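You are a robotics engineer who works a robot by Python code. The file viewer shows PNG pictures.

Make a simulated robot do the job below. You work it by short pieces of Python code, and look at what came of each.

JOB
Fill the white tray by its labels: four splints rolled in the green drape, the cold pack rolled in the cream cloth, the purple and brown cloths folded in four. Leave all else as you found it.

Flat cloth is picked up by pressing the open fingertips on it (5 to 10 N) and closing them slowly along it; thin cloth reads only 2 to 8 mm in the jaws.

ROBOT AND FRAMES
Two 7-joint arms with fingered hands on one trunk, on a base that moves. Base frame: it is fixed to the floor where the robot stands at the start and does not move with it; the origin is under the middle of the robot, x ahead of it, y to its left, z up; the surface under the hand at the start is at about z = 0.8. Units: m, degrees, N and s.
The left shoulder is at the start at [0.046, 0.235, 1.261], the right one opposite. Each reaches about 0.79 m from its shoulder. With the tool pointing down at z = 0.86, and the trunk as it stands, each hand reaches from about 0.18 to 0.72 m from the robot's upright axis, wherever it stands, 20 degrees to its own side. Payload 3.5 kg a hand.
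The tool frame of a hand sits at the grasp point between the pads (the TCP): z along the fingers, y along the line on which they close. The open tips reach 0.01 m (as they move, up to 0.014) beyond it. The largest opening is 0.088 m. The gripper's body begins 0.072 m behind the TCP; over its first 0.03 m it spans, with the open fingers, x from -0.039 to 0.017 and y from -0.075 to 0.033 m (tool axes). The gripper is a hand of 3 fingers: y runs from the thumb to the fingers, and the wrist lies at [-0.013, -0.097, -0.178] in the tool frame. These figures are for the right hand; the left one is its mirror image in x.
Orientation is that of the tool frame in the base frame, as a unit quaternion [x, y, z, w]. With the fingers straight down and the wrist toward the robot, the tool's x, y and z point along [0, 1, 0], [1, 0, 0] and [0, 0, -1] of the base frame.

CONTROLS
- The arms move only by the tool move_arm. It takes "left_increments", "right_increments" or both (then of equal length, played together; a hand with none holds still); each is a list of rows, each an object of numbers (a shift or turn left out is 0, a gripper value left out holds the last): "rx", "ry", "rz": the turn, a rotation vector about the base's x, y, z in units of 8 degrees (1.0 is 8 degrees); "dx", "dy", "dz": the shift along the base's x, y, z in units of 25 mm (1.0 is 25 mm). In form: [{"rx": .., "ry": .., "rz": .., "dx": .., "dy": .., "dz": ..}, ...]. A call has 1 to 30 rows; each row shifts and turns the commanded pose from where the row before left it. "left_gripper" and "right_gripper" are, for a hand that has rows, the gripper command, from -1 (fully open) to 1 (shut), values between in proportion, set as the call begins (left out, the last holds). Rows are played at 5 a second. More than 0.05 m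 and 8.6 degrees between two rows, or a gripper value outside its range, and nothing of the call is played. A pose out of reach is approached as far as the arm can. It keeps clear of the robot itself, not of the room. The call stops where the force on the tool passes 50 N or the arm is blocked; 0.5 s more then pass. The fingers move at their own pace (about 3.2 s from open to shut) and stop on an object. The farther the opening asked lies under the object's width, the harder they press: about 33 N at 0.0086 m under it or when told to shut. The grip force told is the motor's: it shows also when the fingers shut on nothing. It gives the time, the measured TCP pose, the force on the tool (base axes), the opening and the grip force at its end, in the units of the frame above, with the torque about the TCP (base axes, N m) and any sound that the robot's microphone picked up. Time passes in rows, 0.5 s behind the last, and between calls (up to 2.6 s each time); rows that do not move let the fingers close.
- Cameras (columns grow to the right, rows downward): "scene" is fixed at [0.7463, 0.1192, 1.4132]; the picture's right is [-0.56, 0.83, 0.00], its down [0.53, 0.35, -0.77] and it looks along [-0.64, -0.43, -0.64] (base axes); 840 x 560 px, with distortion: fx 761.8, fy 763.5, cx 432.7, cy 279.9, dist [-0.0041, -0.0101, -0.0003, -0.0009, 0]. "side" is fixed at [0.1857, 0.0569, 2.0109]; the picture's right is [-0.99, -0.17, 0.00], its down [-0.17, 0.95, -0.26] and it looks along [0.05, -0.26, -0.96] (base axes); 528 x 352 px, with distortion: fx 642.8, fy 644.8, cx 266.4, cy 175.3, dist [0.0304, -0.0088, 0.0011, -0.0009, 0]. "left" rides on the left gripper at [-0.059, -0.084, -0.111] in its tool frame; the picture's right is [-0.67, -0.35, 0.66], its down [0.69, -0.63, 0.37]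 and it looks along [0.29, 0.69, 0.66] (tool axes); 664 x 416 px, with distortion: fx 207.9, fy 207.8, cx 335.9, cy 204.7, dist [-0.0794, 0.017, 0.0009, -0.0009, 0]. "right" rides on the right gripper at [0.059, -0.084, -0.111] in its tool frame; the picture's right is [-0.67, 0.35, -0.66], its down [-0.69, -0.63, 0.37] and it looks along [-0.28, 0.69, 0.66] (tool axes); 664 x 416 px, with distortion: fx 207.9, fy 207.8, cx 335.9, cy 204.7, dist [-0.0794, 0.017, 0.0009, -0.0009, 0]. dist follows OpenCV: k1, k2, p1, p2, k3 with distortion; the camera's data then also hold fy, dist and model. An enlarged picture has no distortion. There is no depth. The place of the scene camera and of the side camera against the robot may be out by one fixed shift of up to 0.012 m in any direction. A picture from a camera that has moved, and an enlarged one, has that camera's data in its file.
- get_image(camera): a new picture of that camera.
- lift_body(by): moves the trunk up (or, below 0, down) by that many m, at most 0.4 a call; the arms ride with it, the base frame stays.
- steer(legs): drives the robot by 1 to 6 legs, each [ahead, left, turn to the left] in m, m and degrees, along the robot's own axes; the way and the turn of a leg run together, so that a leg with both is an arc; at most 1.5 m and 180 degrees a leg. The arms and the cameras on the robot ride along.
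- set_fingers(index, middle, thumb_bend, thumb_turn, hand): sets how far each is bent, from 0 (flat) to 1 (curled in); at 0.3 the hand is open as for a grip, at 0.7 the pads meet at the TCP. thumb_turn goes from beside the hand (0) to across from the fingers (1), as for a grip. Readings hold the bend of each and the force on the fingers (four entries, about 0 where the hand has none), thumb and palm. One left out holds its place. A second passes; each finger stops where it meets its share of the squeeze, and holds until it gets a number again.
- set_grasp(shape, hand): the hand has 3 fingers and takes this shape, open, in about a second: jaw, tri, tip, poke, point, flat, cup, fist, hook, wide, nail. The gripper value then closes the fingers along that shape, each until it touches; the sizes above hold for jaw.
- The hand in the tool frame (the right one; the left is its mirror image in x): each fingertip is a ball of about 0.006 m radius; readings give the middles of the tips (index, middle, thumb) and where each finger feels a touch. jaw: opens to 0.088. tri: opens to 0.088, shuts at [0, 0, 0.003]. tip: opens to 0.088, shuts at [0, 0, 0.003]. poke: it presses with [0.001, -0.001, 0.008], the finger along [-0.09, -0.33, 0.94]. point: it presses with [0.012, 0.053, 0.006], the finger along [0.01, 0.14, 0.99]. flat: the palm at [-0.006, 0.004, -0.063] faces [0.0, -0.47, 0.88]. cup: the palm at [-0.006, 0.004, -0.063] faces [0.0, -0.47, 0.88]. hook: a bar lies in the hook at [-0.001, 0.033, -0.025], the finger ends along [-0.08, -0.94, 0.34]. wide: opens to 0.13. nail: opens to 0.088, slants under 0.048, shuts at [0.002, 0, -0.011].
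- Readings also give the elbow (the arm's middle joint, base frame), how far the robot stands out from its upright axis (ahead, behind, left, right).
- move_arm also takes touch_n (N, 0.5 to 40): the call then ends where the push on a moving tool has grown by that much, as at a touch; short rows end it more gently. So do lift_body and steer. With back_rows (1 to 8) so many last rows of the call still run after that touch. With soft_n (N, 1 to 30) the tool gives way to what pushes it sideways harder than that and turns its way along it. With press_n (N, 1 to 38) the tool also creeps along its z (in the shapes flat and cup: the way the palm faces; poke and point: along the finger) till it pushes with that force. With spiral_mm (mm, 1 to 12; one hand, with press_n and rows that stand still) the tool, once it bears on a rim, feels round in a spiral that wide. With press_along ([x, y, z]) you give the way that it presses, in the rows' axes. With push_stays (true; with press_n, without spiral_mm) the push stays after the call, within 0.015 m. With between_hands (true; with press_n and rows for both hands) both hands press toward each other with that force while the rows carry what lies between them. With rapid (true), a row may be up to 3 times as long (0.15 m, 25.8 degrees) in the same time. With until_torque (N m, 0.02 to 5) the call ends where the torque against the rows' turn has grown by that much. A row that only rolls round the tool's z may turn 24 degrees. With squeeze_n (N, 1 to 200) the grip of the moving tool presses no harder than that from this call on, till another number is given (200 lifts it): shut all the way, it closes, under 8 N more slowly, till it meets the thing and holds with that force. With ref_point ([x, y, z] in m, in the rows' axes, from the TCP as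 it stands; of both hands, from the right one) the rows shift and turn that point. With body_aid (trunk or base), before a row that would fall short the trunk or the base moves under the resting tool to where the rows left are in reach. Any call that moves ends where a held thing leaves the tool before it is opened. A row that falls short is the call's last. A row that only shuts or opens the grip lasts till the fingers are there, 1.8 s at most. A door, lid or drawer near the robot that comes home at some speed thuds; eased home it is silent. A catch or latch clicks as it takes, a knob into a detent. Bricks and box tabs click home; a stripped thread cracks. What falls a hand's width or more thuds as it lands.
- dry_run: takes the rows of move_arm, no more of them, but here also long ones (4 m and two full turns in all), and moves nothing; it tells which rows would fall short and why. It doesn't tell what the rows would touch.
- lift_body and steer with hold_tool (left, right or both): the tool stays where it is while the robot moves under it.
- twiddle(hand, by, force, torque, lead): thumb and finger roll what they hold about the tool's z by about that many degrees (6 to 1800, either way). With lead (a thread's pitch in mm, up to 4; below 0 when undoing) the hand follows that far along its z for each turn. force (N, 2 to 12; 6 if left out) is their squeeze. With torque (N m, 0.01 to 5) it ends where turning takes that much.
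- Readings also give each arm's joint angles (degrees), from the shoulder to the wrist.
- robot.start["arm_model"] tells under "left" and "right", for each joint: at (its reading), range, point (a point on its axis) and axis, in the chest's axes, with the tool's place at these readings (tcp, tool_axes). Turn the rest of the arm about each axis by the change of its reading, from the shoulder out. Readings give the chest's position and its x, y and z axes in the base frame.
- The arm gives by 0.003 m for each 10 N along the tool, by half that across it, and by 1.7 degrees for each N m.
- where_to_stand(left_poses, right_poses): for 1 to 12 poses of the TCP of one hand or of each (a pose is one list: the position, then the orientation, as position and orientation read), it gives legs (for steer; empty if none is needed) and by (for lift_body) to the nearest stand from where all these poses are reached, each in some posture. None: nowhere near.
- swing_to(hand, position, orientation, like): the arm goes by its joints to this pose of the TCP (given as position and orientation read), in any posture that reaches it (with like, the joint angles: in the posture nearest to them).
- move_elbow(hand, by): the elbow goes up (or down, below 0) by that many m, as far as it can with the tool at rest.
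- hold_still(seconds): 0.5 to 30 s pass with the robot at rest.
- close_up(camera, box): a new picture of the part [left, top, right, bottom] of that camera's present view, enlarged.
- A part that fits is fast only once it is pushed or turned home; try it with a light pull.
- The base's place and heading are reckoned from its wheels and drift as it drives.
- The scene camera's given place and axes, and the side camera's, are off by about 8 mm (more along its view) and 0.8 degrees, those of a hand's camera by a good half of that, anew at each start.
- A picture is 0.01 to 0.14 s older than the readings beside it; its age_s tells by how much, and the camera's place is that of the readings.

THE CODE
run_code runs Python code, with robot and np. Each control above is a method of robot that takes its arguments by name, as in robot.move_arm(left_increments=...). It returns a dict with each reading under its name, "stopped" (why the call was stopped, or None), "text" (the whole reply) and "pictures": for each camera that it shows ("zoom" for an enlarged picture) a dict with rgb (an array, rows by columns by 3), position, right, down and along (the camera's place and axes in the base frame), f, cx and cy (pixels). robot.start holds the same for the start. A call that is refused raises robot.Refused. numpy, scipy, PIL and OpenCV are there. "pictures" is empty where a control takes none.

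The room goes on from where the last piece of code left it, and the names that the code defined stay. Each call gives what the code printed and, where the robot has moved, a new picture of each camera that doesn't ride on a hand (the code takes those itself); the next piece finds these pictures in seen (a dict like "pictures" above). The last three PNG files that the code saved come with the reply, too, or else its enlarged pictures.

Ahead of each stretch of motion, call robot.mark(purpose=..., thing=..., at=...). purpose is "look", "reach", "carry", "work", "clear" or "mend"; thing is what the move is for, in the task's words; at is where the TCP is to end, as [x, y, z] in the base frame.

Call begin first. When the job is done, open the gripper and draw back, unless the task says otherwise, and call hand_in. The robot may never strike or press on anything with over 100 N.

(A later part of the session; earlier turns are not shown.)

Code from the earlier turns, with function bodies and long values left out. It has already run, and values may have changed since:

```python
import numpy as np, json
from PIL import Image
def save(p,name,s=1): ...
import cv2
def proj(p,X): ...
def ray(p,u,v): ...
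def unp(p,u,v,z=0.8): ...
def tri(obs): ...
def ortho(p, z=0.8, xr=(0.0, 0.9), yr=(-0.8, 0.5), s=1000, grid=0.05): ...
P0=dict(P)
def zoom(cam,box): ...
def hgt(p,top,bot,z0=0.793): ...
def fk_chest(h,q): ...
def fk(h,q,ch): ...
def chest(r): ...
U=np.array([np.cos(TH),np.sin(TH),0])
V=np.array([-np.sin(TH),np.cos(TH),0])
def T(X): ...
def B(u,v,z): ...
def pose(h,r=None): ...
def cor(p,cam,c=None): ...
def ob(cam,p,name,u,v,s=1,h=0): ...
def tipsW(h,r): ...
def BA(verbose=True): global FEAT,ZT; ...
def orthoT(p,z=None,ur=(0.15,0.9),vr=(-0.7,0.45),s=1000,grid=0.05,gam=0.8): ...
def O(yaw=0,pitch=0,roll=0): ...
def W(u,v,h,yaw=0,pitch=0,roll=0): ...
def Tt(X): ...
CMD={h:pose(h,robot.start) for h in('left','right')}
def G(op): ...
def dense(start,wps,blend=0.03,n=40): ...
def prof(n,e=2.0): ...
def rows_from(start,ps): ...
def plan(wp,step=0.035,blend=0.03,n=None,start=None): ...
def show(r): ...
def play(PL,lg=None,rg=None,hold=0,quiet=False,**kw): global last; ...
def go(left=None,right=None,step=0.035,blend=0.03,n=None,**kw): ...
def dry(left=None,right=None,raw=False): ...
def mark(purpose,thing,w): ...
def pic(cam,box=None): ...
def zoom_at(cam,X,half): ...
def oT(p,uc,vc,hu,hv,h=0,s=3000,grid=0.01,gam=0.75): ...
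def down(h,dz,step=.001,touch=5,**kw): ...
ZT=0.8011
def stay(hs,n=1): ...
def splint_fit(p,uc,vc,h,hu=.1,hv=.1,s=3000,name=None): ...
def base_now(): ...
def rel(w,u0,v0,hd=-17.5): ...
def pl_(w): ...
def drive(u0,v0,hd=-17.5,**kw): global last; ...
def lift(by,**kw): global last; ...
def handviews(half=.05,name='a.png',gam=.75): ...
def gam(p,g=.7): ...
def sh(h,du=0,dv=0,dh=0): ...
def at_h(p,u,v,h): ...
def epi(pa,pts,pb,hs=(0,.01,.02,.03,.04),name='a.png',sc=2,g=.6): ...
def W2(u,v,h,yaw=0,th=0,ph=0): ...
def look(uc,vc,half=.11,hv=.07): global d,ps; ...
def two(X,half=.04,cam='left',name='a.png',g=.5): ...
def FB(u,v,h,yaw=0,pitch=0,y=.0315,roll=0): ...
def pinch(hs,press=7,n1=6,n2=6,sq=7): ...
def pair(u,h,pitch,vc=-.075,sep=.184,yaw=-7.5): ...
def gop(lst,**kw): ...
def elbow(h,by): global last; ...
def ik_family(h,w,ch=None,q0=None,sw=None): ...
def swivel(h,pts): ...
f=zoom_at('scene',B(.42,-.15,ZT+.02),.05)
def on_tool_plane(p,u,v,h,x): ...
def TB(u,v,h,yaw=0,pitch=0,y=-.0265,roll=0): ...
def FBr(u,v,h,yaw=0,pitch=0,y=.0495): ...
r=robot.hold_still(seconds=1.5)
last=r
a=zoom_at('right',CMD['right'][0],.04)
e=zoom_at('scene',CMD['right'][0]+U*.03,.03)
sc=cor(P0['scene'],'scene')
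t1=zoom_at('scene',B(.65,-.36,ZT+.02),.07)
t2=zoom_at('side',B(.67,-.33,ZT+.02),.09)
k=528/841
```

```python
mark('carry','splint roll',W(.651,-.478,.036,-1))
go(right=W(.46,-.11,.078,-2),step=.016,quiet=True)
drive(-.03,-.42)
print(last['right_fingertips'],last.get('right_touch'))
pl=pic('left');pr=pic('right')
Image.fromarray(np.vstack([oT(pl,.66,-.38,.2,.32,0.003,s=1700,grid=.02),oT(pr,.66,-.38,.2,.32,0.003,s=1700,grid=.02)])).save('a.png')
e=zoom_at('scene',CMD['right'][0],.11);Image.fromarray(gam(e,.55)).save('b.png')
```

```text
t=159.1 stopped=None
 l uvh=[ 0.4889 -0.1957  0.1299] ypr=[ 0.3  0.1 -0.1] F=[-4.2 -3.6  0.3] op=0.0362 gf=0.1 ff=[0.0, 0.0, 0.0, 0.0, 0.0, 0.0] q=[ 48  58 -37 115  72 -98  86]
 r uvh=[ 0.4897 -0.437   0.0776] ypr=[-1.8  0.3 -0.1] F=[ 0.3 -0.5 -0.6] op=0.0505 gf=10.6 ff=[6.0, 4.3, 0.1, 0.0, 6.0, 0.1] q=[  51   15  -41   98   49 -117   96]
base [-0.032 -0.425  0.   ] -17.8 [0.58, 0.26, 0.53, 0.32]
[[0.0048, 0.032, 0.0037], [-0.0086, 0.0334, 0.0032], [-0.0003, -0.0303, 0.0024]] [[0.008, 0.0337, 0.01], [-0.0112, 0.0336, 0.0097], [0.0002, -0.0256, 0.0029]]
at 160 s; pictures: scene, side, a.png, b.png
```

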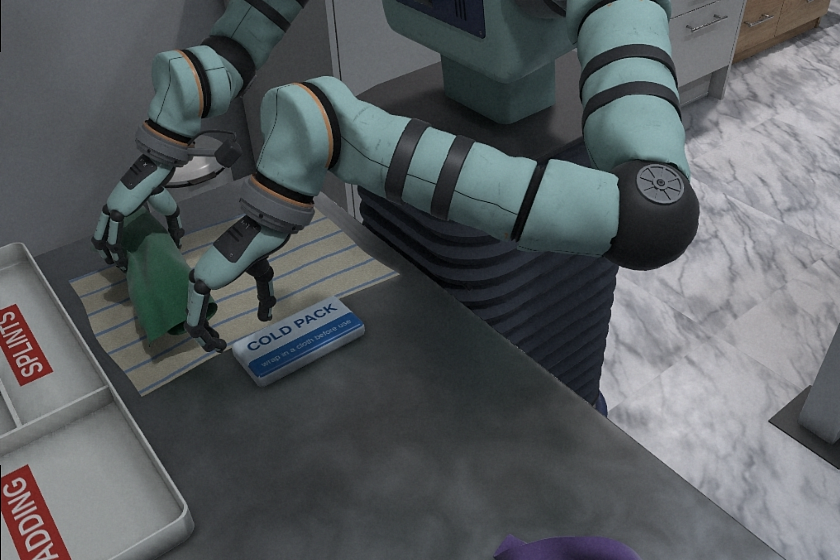

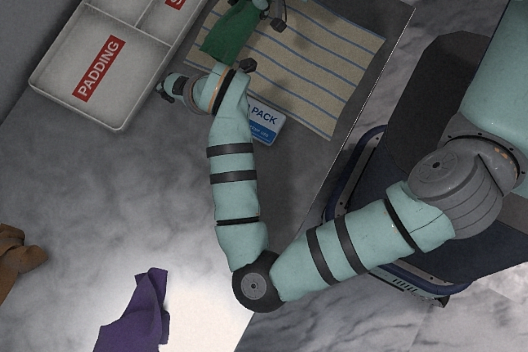

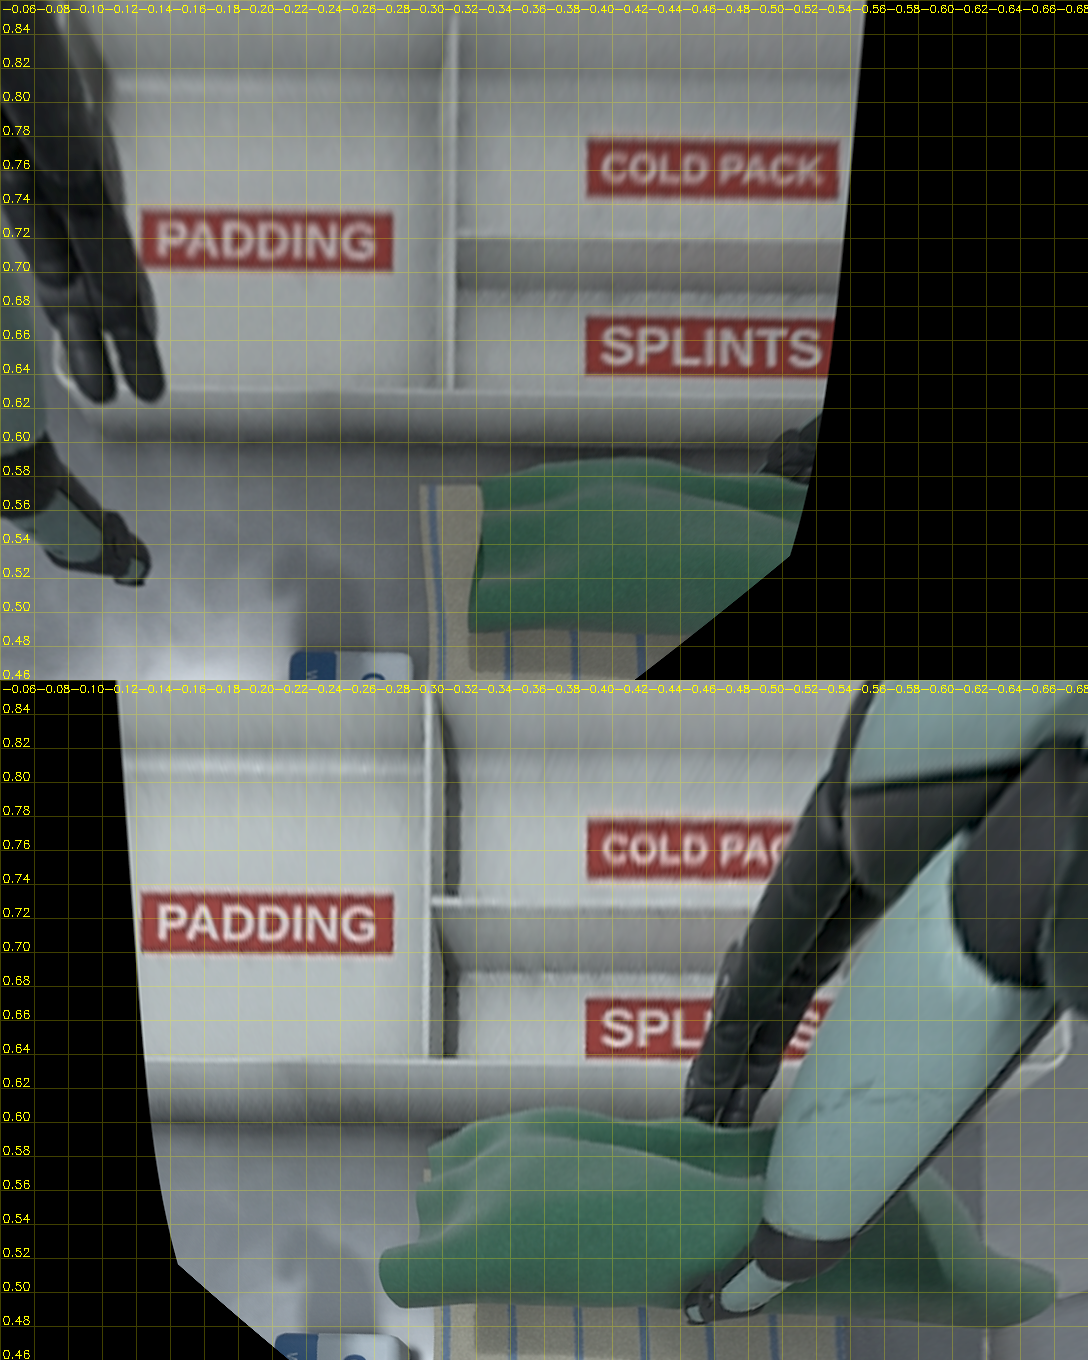

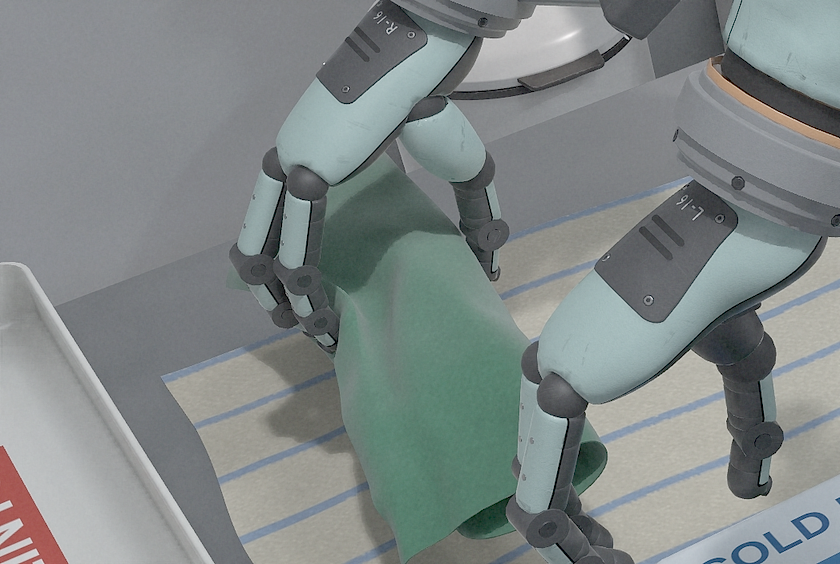

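```python
OFF=-0.005*U+0.016*V
def pic(cam,box=None):
    p=robot.get_image(camera=cam)['pictures'][cam] if box is None else zoom(cam,box)
    q=cor(p,cam)
    if cam in('scene','side'): q['position']=q['position']+OFF
    return q
def at_h(p,u,v,h): return Tt(unp(p,u,v,ZT+h))
def X3(u,v,h=0): return B(u,v,ZT+h)+OFF
wr=W(.649,-.483,.062,-1.5)
mark('carry','splint roll',W(.649,-.483,.034,-1.5))
go(right=[W(.635,-.48,.076,-1.5),wr],step=.022,blend=.02)
e=zoom_at('scene',X3(.63,-.47,.03),.11);a=pic('left');b=pic('right')
Image.fromarray(gam(e,.6)).save('b.png');Image.fromarray(np.hstack([gam(zoom_at('left',X3(.65,-.42,.03),.11),.6),gam(b,.6)])).save('a.png')
f=zoom_at('side',X3(.65,-.38,.03),.08);Image.fromarray(gam(f,.6)).resize((1056,708),Image.LANCZOS).save('c.png')
```

```text
t=162.7 stopped=None
 l uvh=[ 0.4943 -0.2148  0.1304] ypr=[0.3 0.2 0. ] F=[-2.3 -1.7  1. ] op=0.0362 gf=0.1 ff=[0.1, 0.0, 0.0, 0.0, 0.0, 0.1] q=[ 48  58 -37 115  72 -98  86]
 r uvh=[ 0.65   -0.4859  0.0619] ypr=[-1.3  0.2  0. ] F=[-0.2 -0.2 -0.8] op=0.0505 gf=11.0 ff=[6.0, 4.5, 0.0, 0.0, 6.2, 0.0] q=[ 70  12 -40  50  45 -78  67]
Traceback (most recent call last):
  File "code71", line 14, in <module>
    Image.fromarray(gam(e,.6)).save('b.png');Image.fromarray(np.hstack([gam(zoom_at('left',X3(.65,-.42,.03),.11),.6),gam(b,.6)])).save('a.png')
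                                                             ~~~~~~~~~^^^^^^^^^^^^^^^^^^^^^^^^^^^^^^^^^^^^^^^^^^^^^^^^^^^^^^^^^^
ValueError: all the input array dimensions except for the concatenation axis must match exactly, but along dimension 0, the array at index 0 has size 415 and the array at index 1 has size 416
at 163 s; pictures: scene, side, b.png
```

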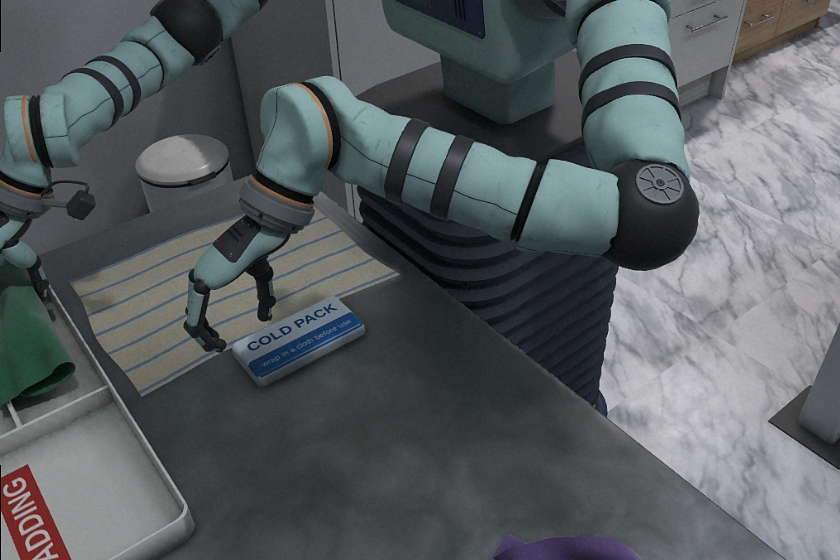

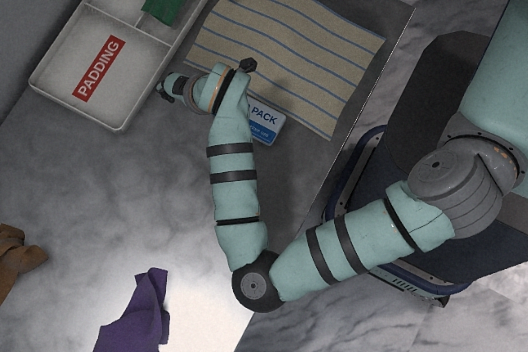

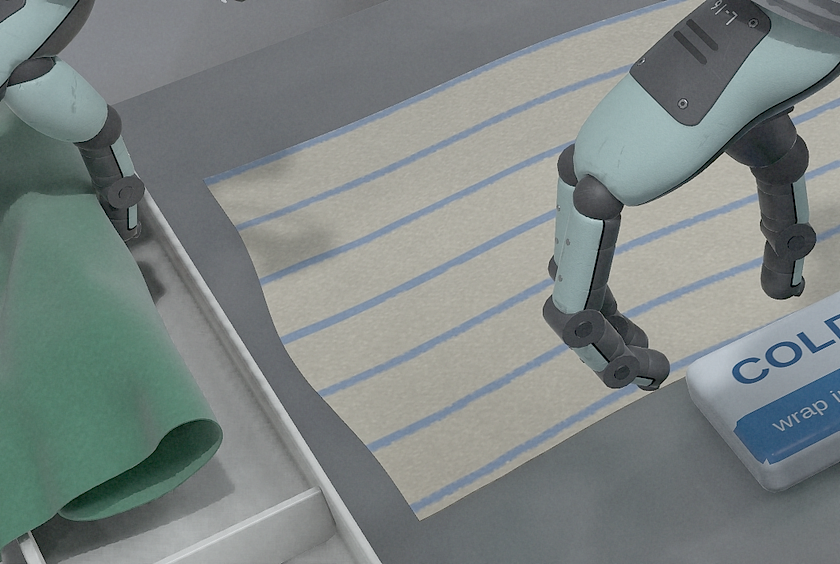

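```python
def row(ims,H=564): return np.hstack([cv2.resize(i,(int(i.shape[1]*H/i.shape[0]),H),interpolation=cv2.INTER_CUBIC) for i in ims])
def sv(ims,name,H=564): Image.fromarray(row(ims,H)).save(name)
a=zoom_at('left',X3(.65,-.42,.03),.10);b=pic('right');f=zoom_at('side',X3(.66,-.36,.03),.07);e=pic('scene',[0,250,240,450])
sv([gam(a,.6),gam(b,.6)],'a.png');sv([gam(f,.6),gam(e,.6)],'b.png')
Image.fromarray(np.vstack([oT(b,.66,-.48,.08,.2,0.028,s=3000,grid=.01),oT(a,.66,-.48,.08,.2,0.028,s=3000,grid=.01)])).save('c.png')
```

```text
at 163 s; pictures: a.png, b.png, c.png
```

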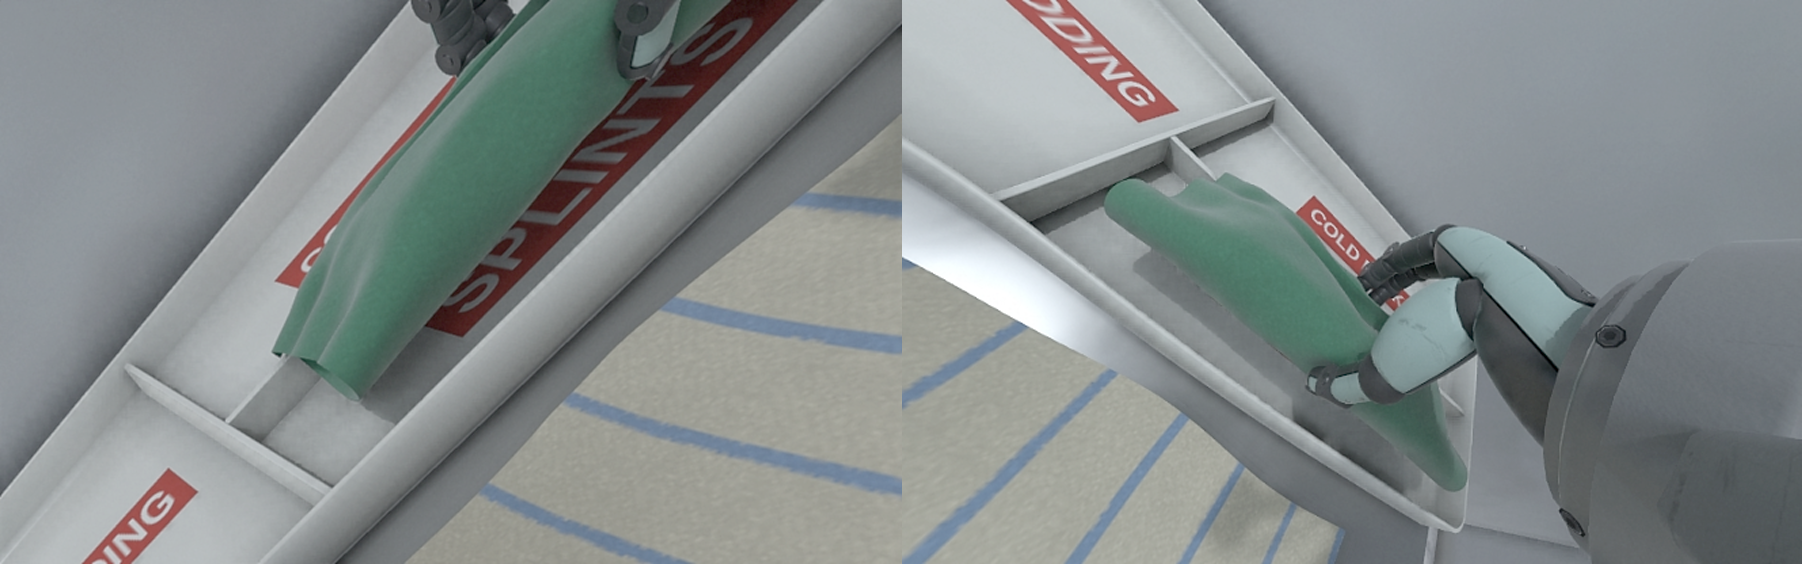

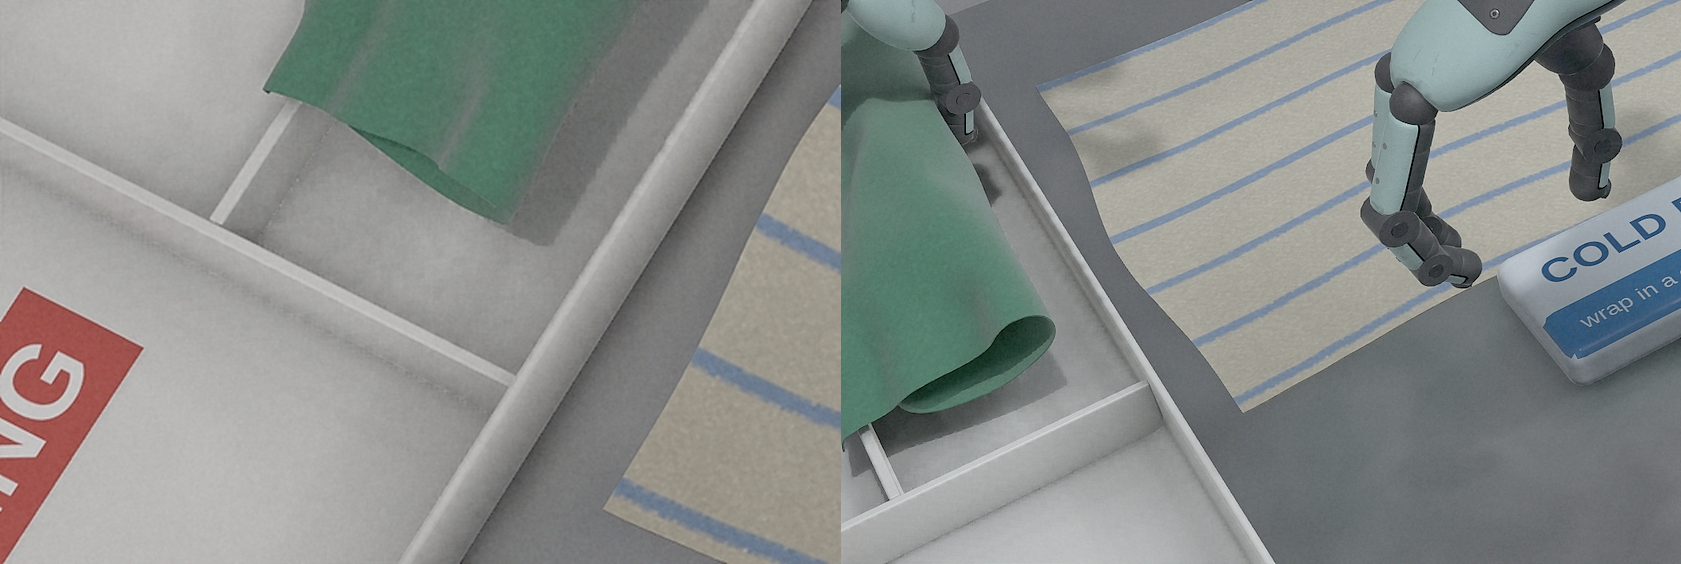

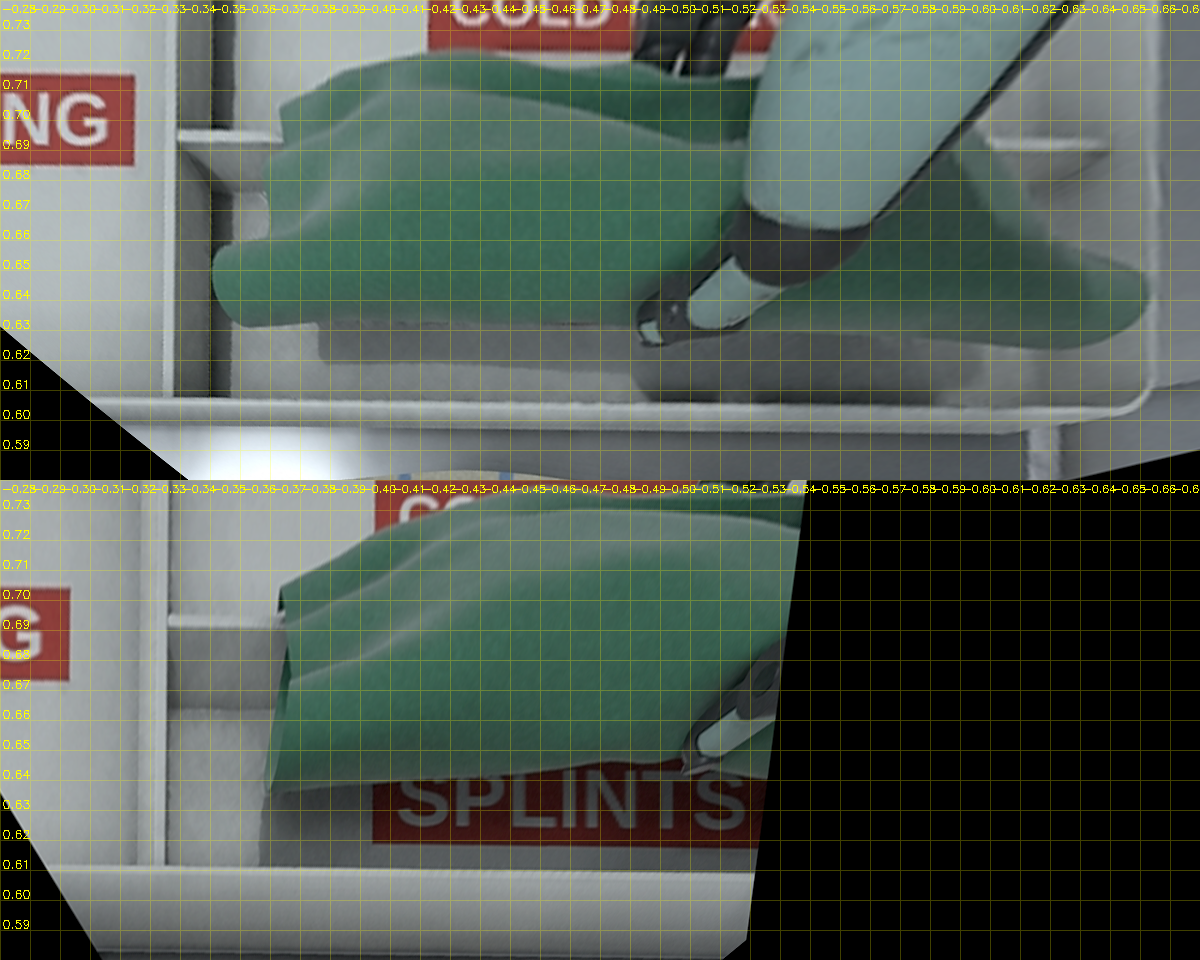

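```python
go(right=[W(.622,-.485,.064,-2,-8),W(.624,-.485,.052,-2,-12)],step=.012,blend=.01)
a=zoom_at('left',X3(.65,-.42,.03),.10);b=pic('right');f=zoom_at('side',X3(.66,-.36,.03),.07);e=pic('scene',[0,250,240,450])
sv([gam(a,.6),gam(b,.6)],'a.png');sv([gam(f,.6),gam(e,.6)],'b.png')
```

```text
t=165.0 stopped=None
 l uvh=[ 0.4942 -0.2149  0.1304] ypr=[0.3 0.2 0. ] F=[-2.5 -1.6  1. ] op=0.0362 gf=0.1 ff=[0.0, 0.0, 0.1, 0.0, 0.0, 0.0] q=[ 48  58 -37 116  72 -98  86]
 r uvh=[ 0.6232 -0.4842  0.0523] ypr=[ -2.1 -11.9  -0. ] F=[-0.9  0.  -0.1] op=0.0505 gf=10.4 ff=[6.1, 4.6, 0.0, 0.0, 6.1, 0.1] q=[ 72  10 -36  44  55 -88  65]
at 165 s; pictures: scene, side, a.png, b.png
```

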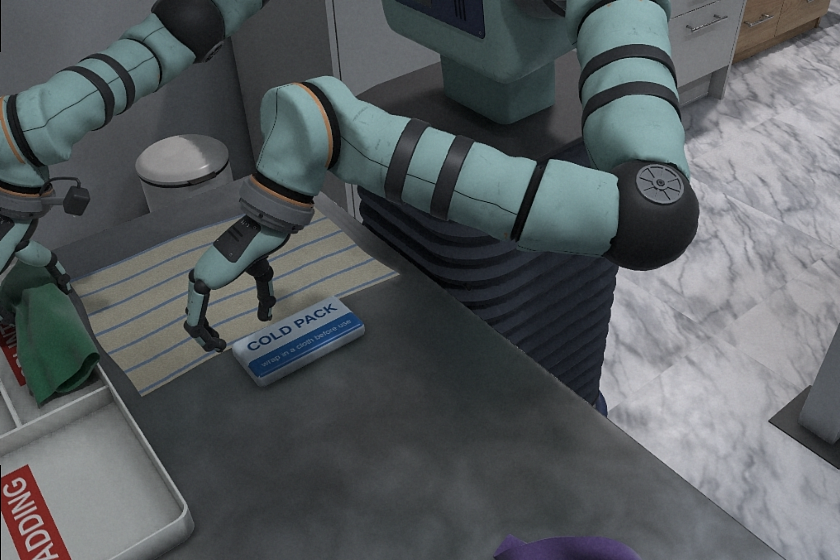

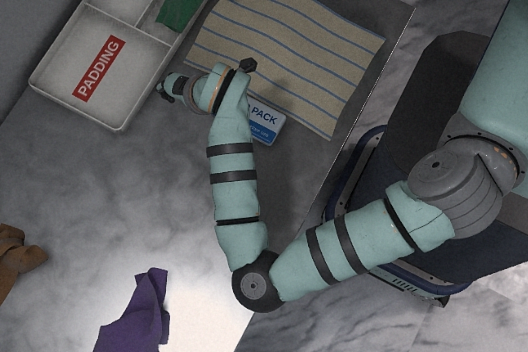

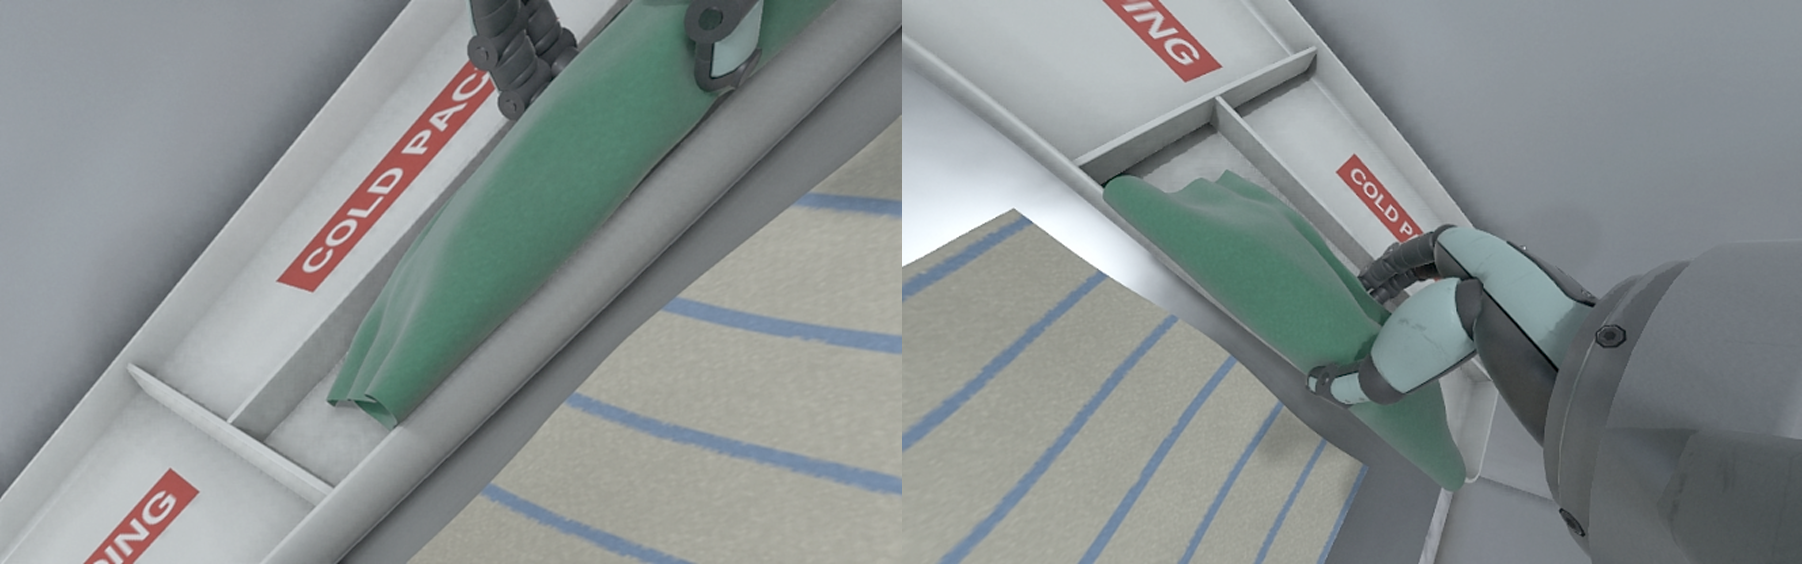

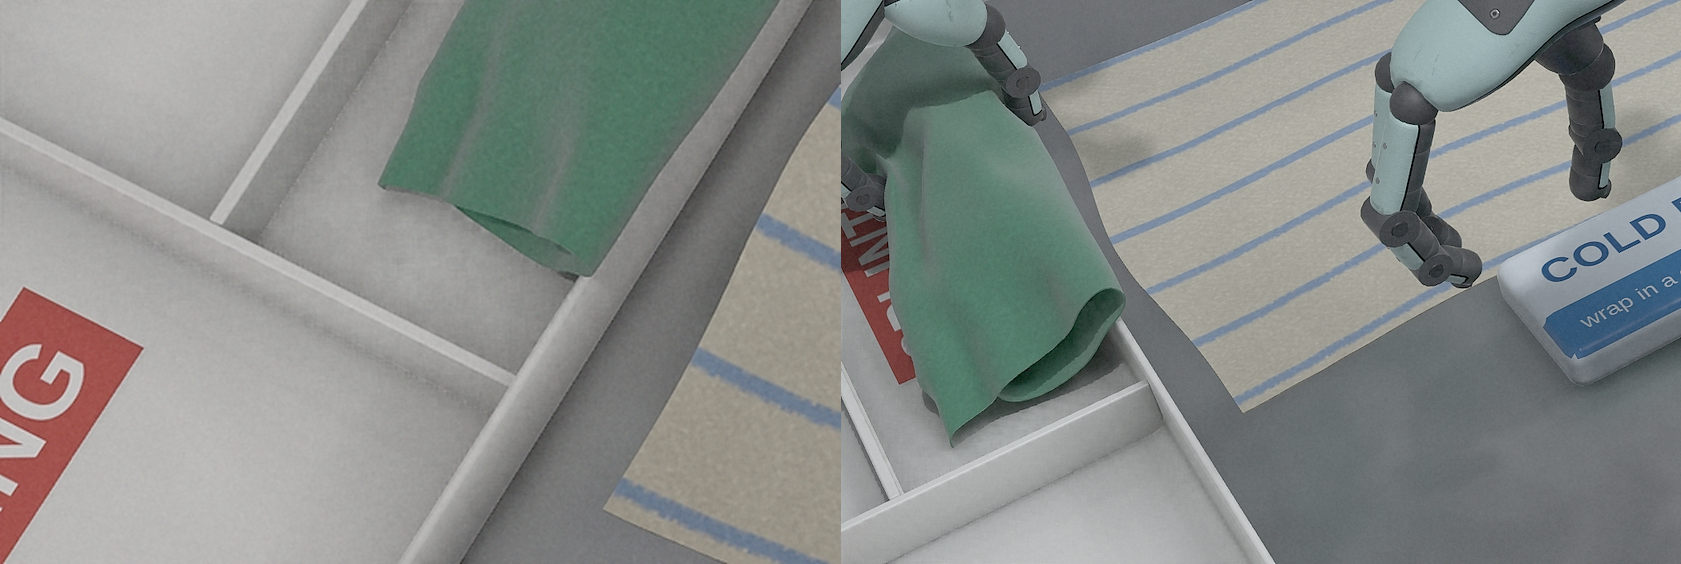

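```python
go(right=[W(.640,-.484,.046,-2,-10),W(.6485,-.484,.037,-1.5,-4),W(.649,-.484,.031,-1.5,-2)],step=.008,blend=.006)
print(last.get('right_touch'))
a=zoom_at('left',X3(.65,-.42,.03),.10);b=pic('right');f=zoom_at('side',X3(.66,-.36,.03),.07);e=pic('scene',[0,250,240,450])
sv([gam(a,.6),gam(b,.6)],'a.png');sv([gam(f,.6),gam(e,.6)],'b.png')
```

```text
t=167.4 stopped=None
 l uvh=[ 0.4942 -0.2148  0.1304] ypr=[0.3 0.2 0. ] F=[-2.4 -1.7  1. ] op=0.0362 gf=0.2 ff=[0.0, 0.1, 0.1, 0.0, 0.0, 0.0] q=[ 48  58 -37 115  72 -98  86]
 r uvh=[ 0.6494 -0.4842  0.0311] ypr=[-1.7 -2.   0.2] F=[ 0.3  0.9 -0.4] op=0.0505 gf=11.5 ff=[6.0, 4.4, 0.1, 0.1, 6.3, 0.1] q=[ 70  10 -41  42  44 -72  64]
[[0.0076, 0.0338, 0.01], [-0.0107, 0.0343, 0.0098], [0.0, -0.026, 0.0028]]
at 167 s; pictures: scene, side, a.png, b.png
```

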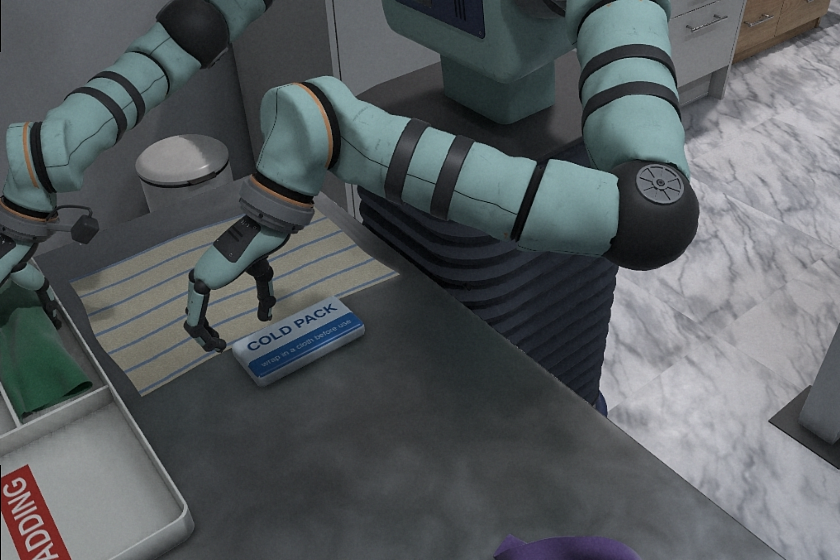

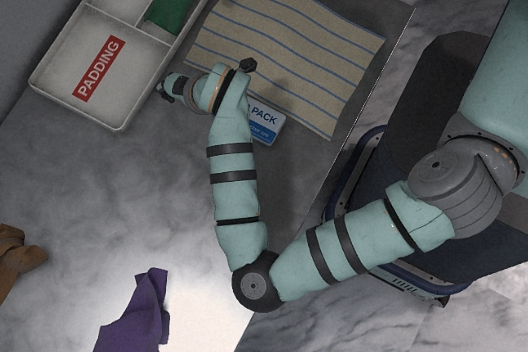

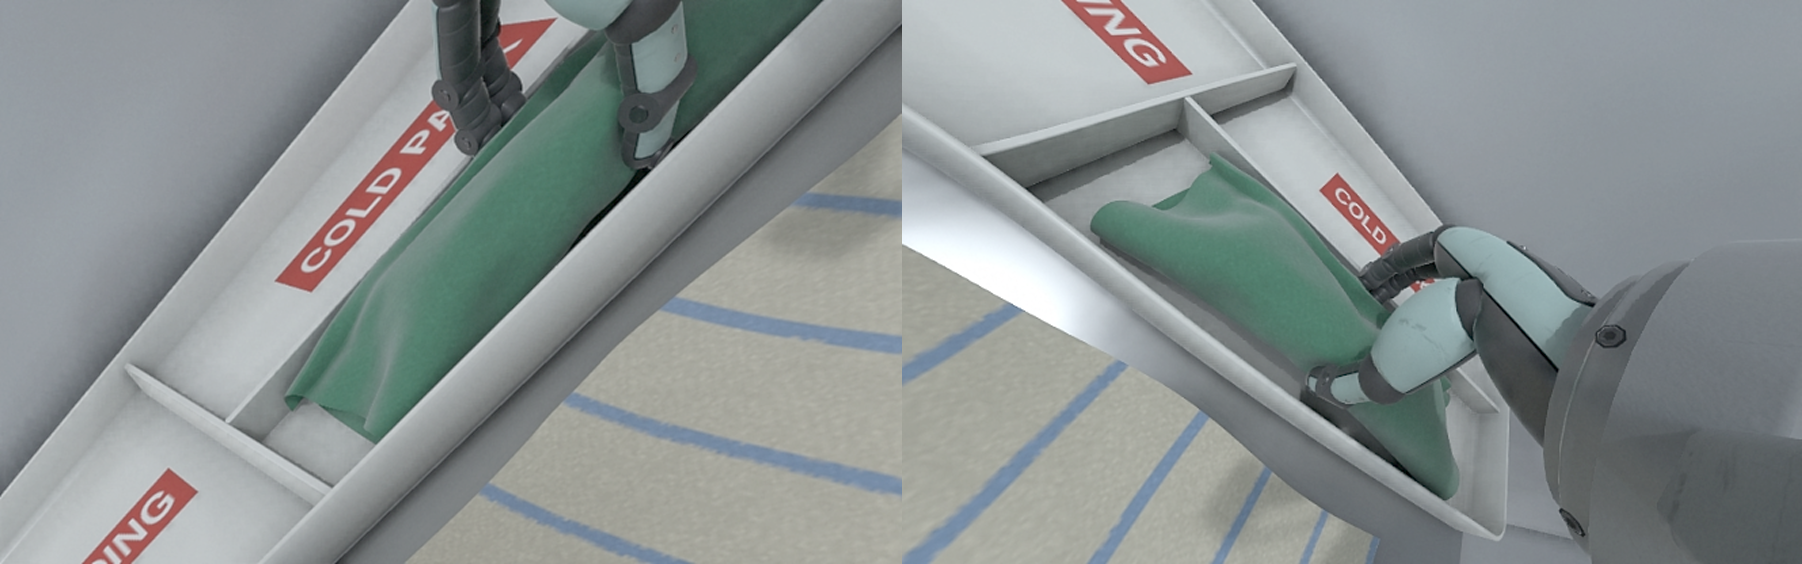

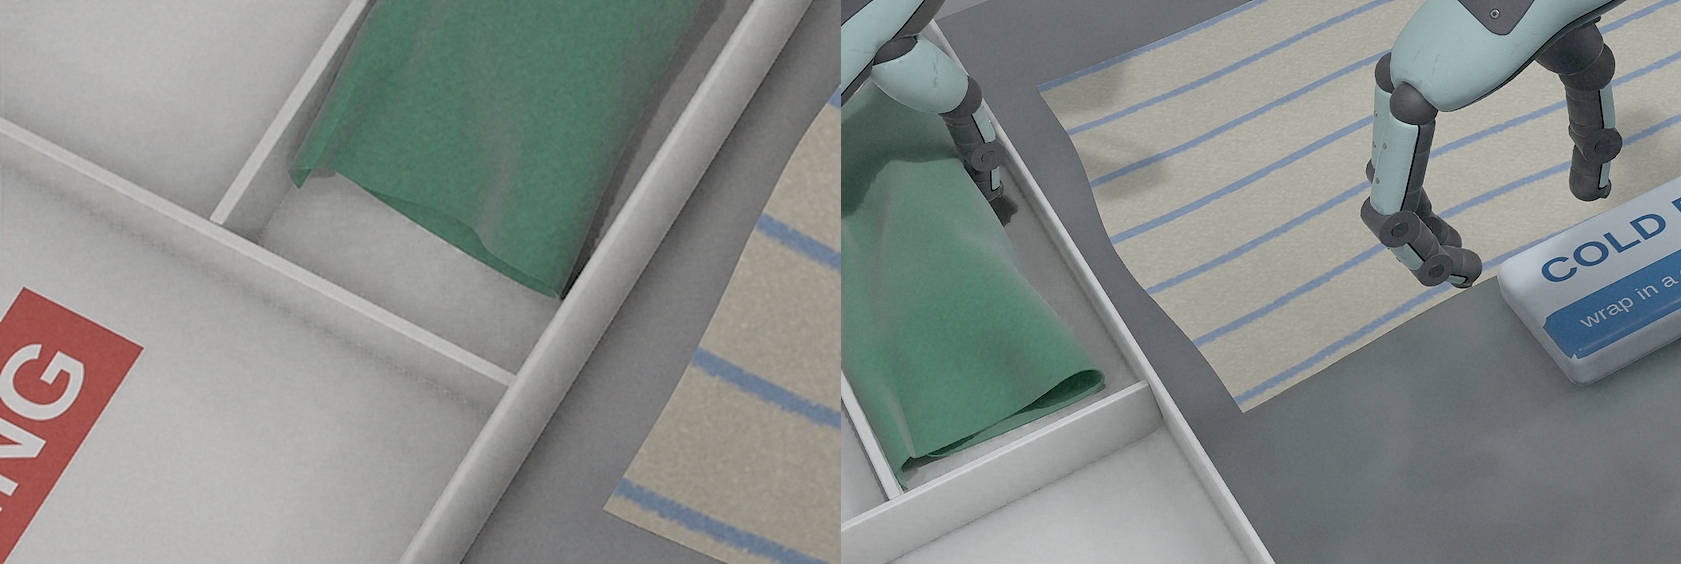

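```python
mark('clear','splint roll',W(.64,-.484,.09,-1.5,0))
go(right=W(.6495,-.484,.033,-1.5,-1),n=3,rg=G(.060))
go(right=[W(.6495,-.484,.06,-1.5,0),W(.635,-.484,.09,-1.5,0)],step=.014)
a=zoom_at('left',X3(.65,-.44,.02),.10);b=zoom_at('right',X3(.65,-.46,.02),.14);f=zoom_at('side',X3(.66,-.36,.03),.07);e=pic('scene',[0,230,270,450])
sv([gam(a,.6),gam(b,.6)],'a.png');sv([gam(f,.6),gam(e,.6)],'b.png')
Image.fromarray(np.vstack([oT(pic('right'),.66,-.48,.08,.2,0.02,s=3000,grid=.01),oT(a,.66,-.48,.08,.2,0.02,s=3000,grid=.01)])).save('c.png')
```

```text
t=168.3 stopped=None
 l uvh=[ 0.4942 -0.2148  0.1304] ypr=[0.3 0.2 0. ] F=[-2.3 -1.6  1.1] op=0.0362 gf=0.0 ff=[0.0, 0.0, 0.0, 0.0, 0.0, 0.0] q=[ 48  58 -37 115  72 -98  86]
 r uvh=[ 0.6489 -0.4838  0.0332] ypr=[-1.2 -1.3  0.1] F=[-0.3  0.1 -0.8] op=0.0594 gf=0.0 ff=[0.0, 0.1, 0.0, 0.0, 0.0, 0.0] q=[ 70  10 -41  44  44 -73  64]
t=169.9 stopped=None
 l uvh=[ 0.4942 -0.2148  0.1304] ypr=[0.3 0.2 0. ] F=[-2.8 -1.9  0.8] op=0.0362 gf=0.1 ff=[0.0, 0.1, 0.0, 0.1, 0.1, 0.0] q=[ 48  58 -37 115  72 -98  86]
 r uvh=[ 0.6352 -0.4848  0.09  ] ypr=[-1.5  0.1 -0.1] F=[ 0.5  0.8 -0.8] op=0.0597 gf=0.0 ff=[0.1, 0.0, 0.0, 0.0, 0.0, 0.0] q=[ 69  15 -40  60  48 -87  72]
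at 170 s; pictures: scene, side, a.png, b.png, c.png
```

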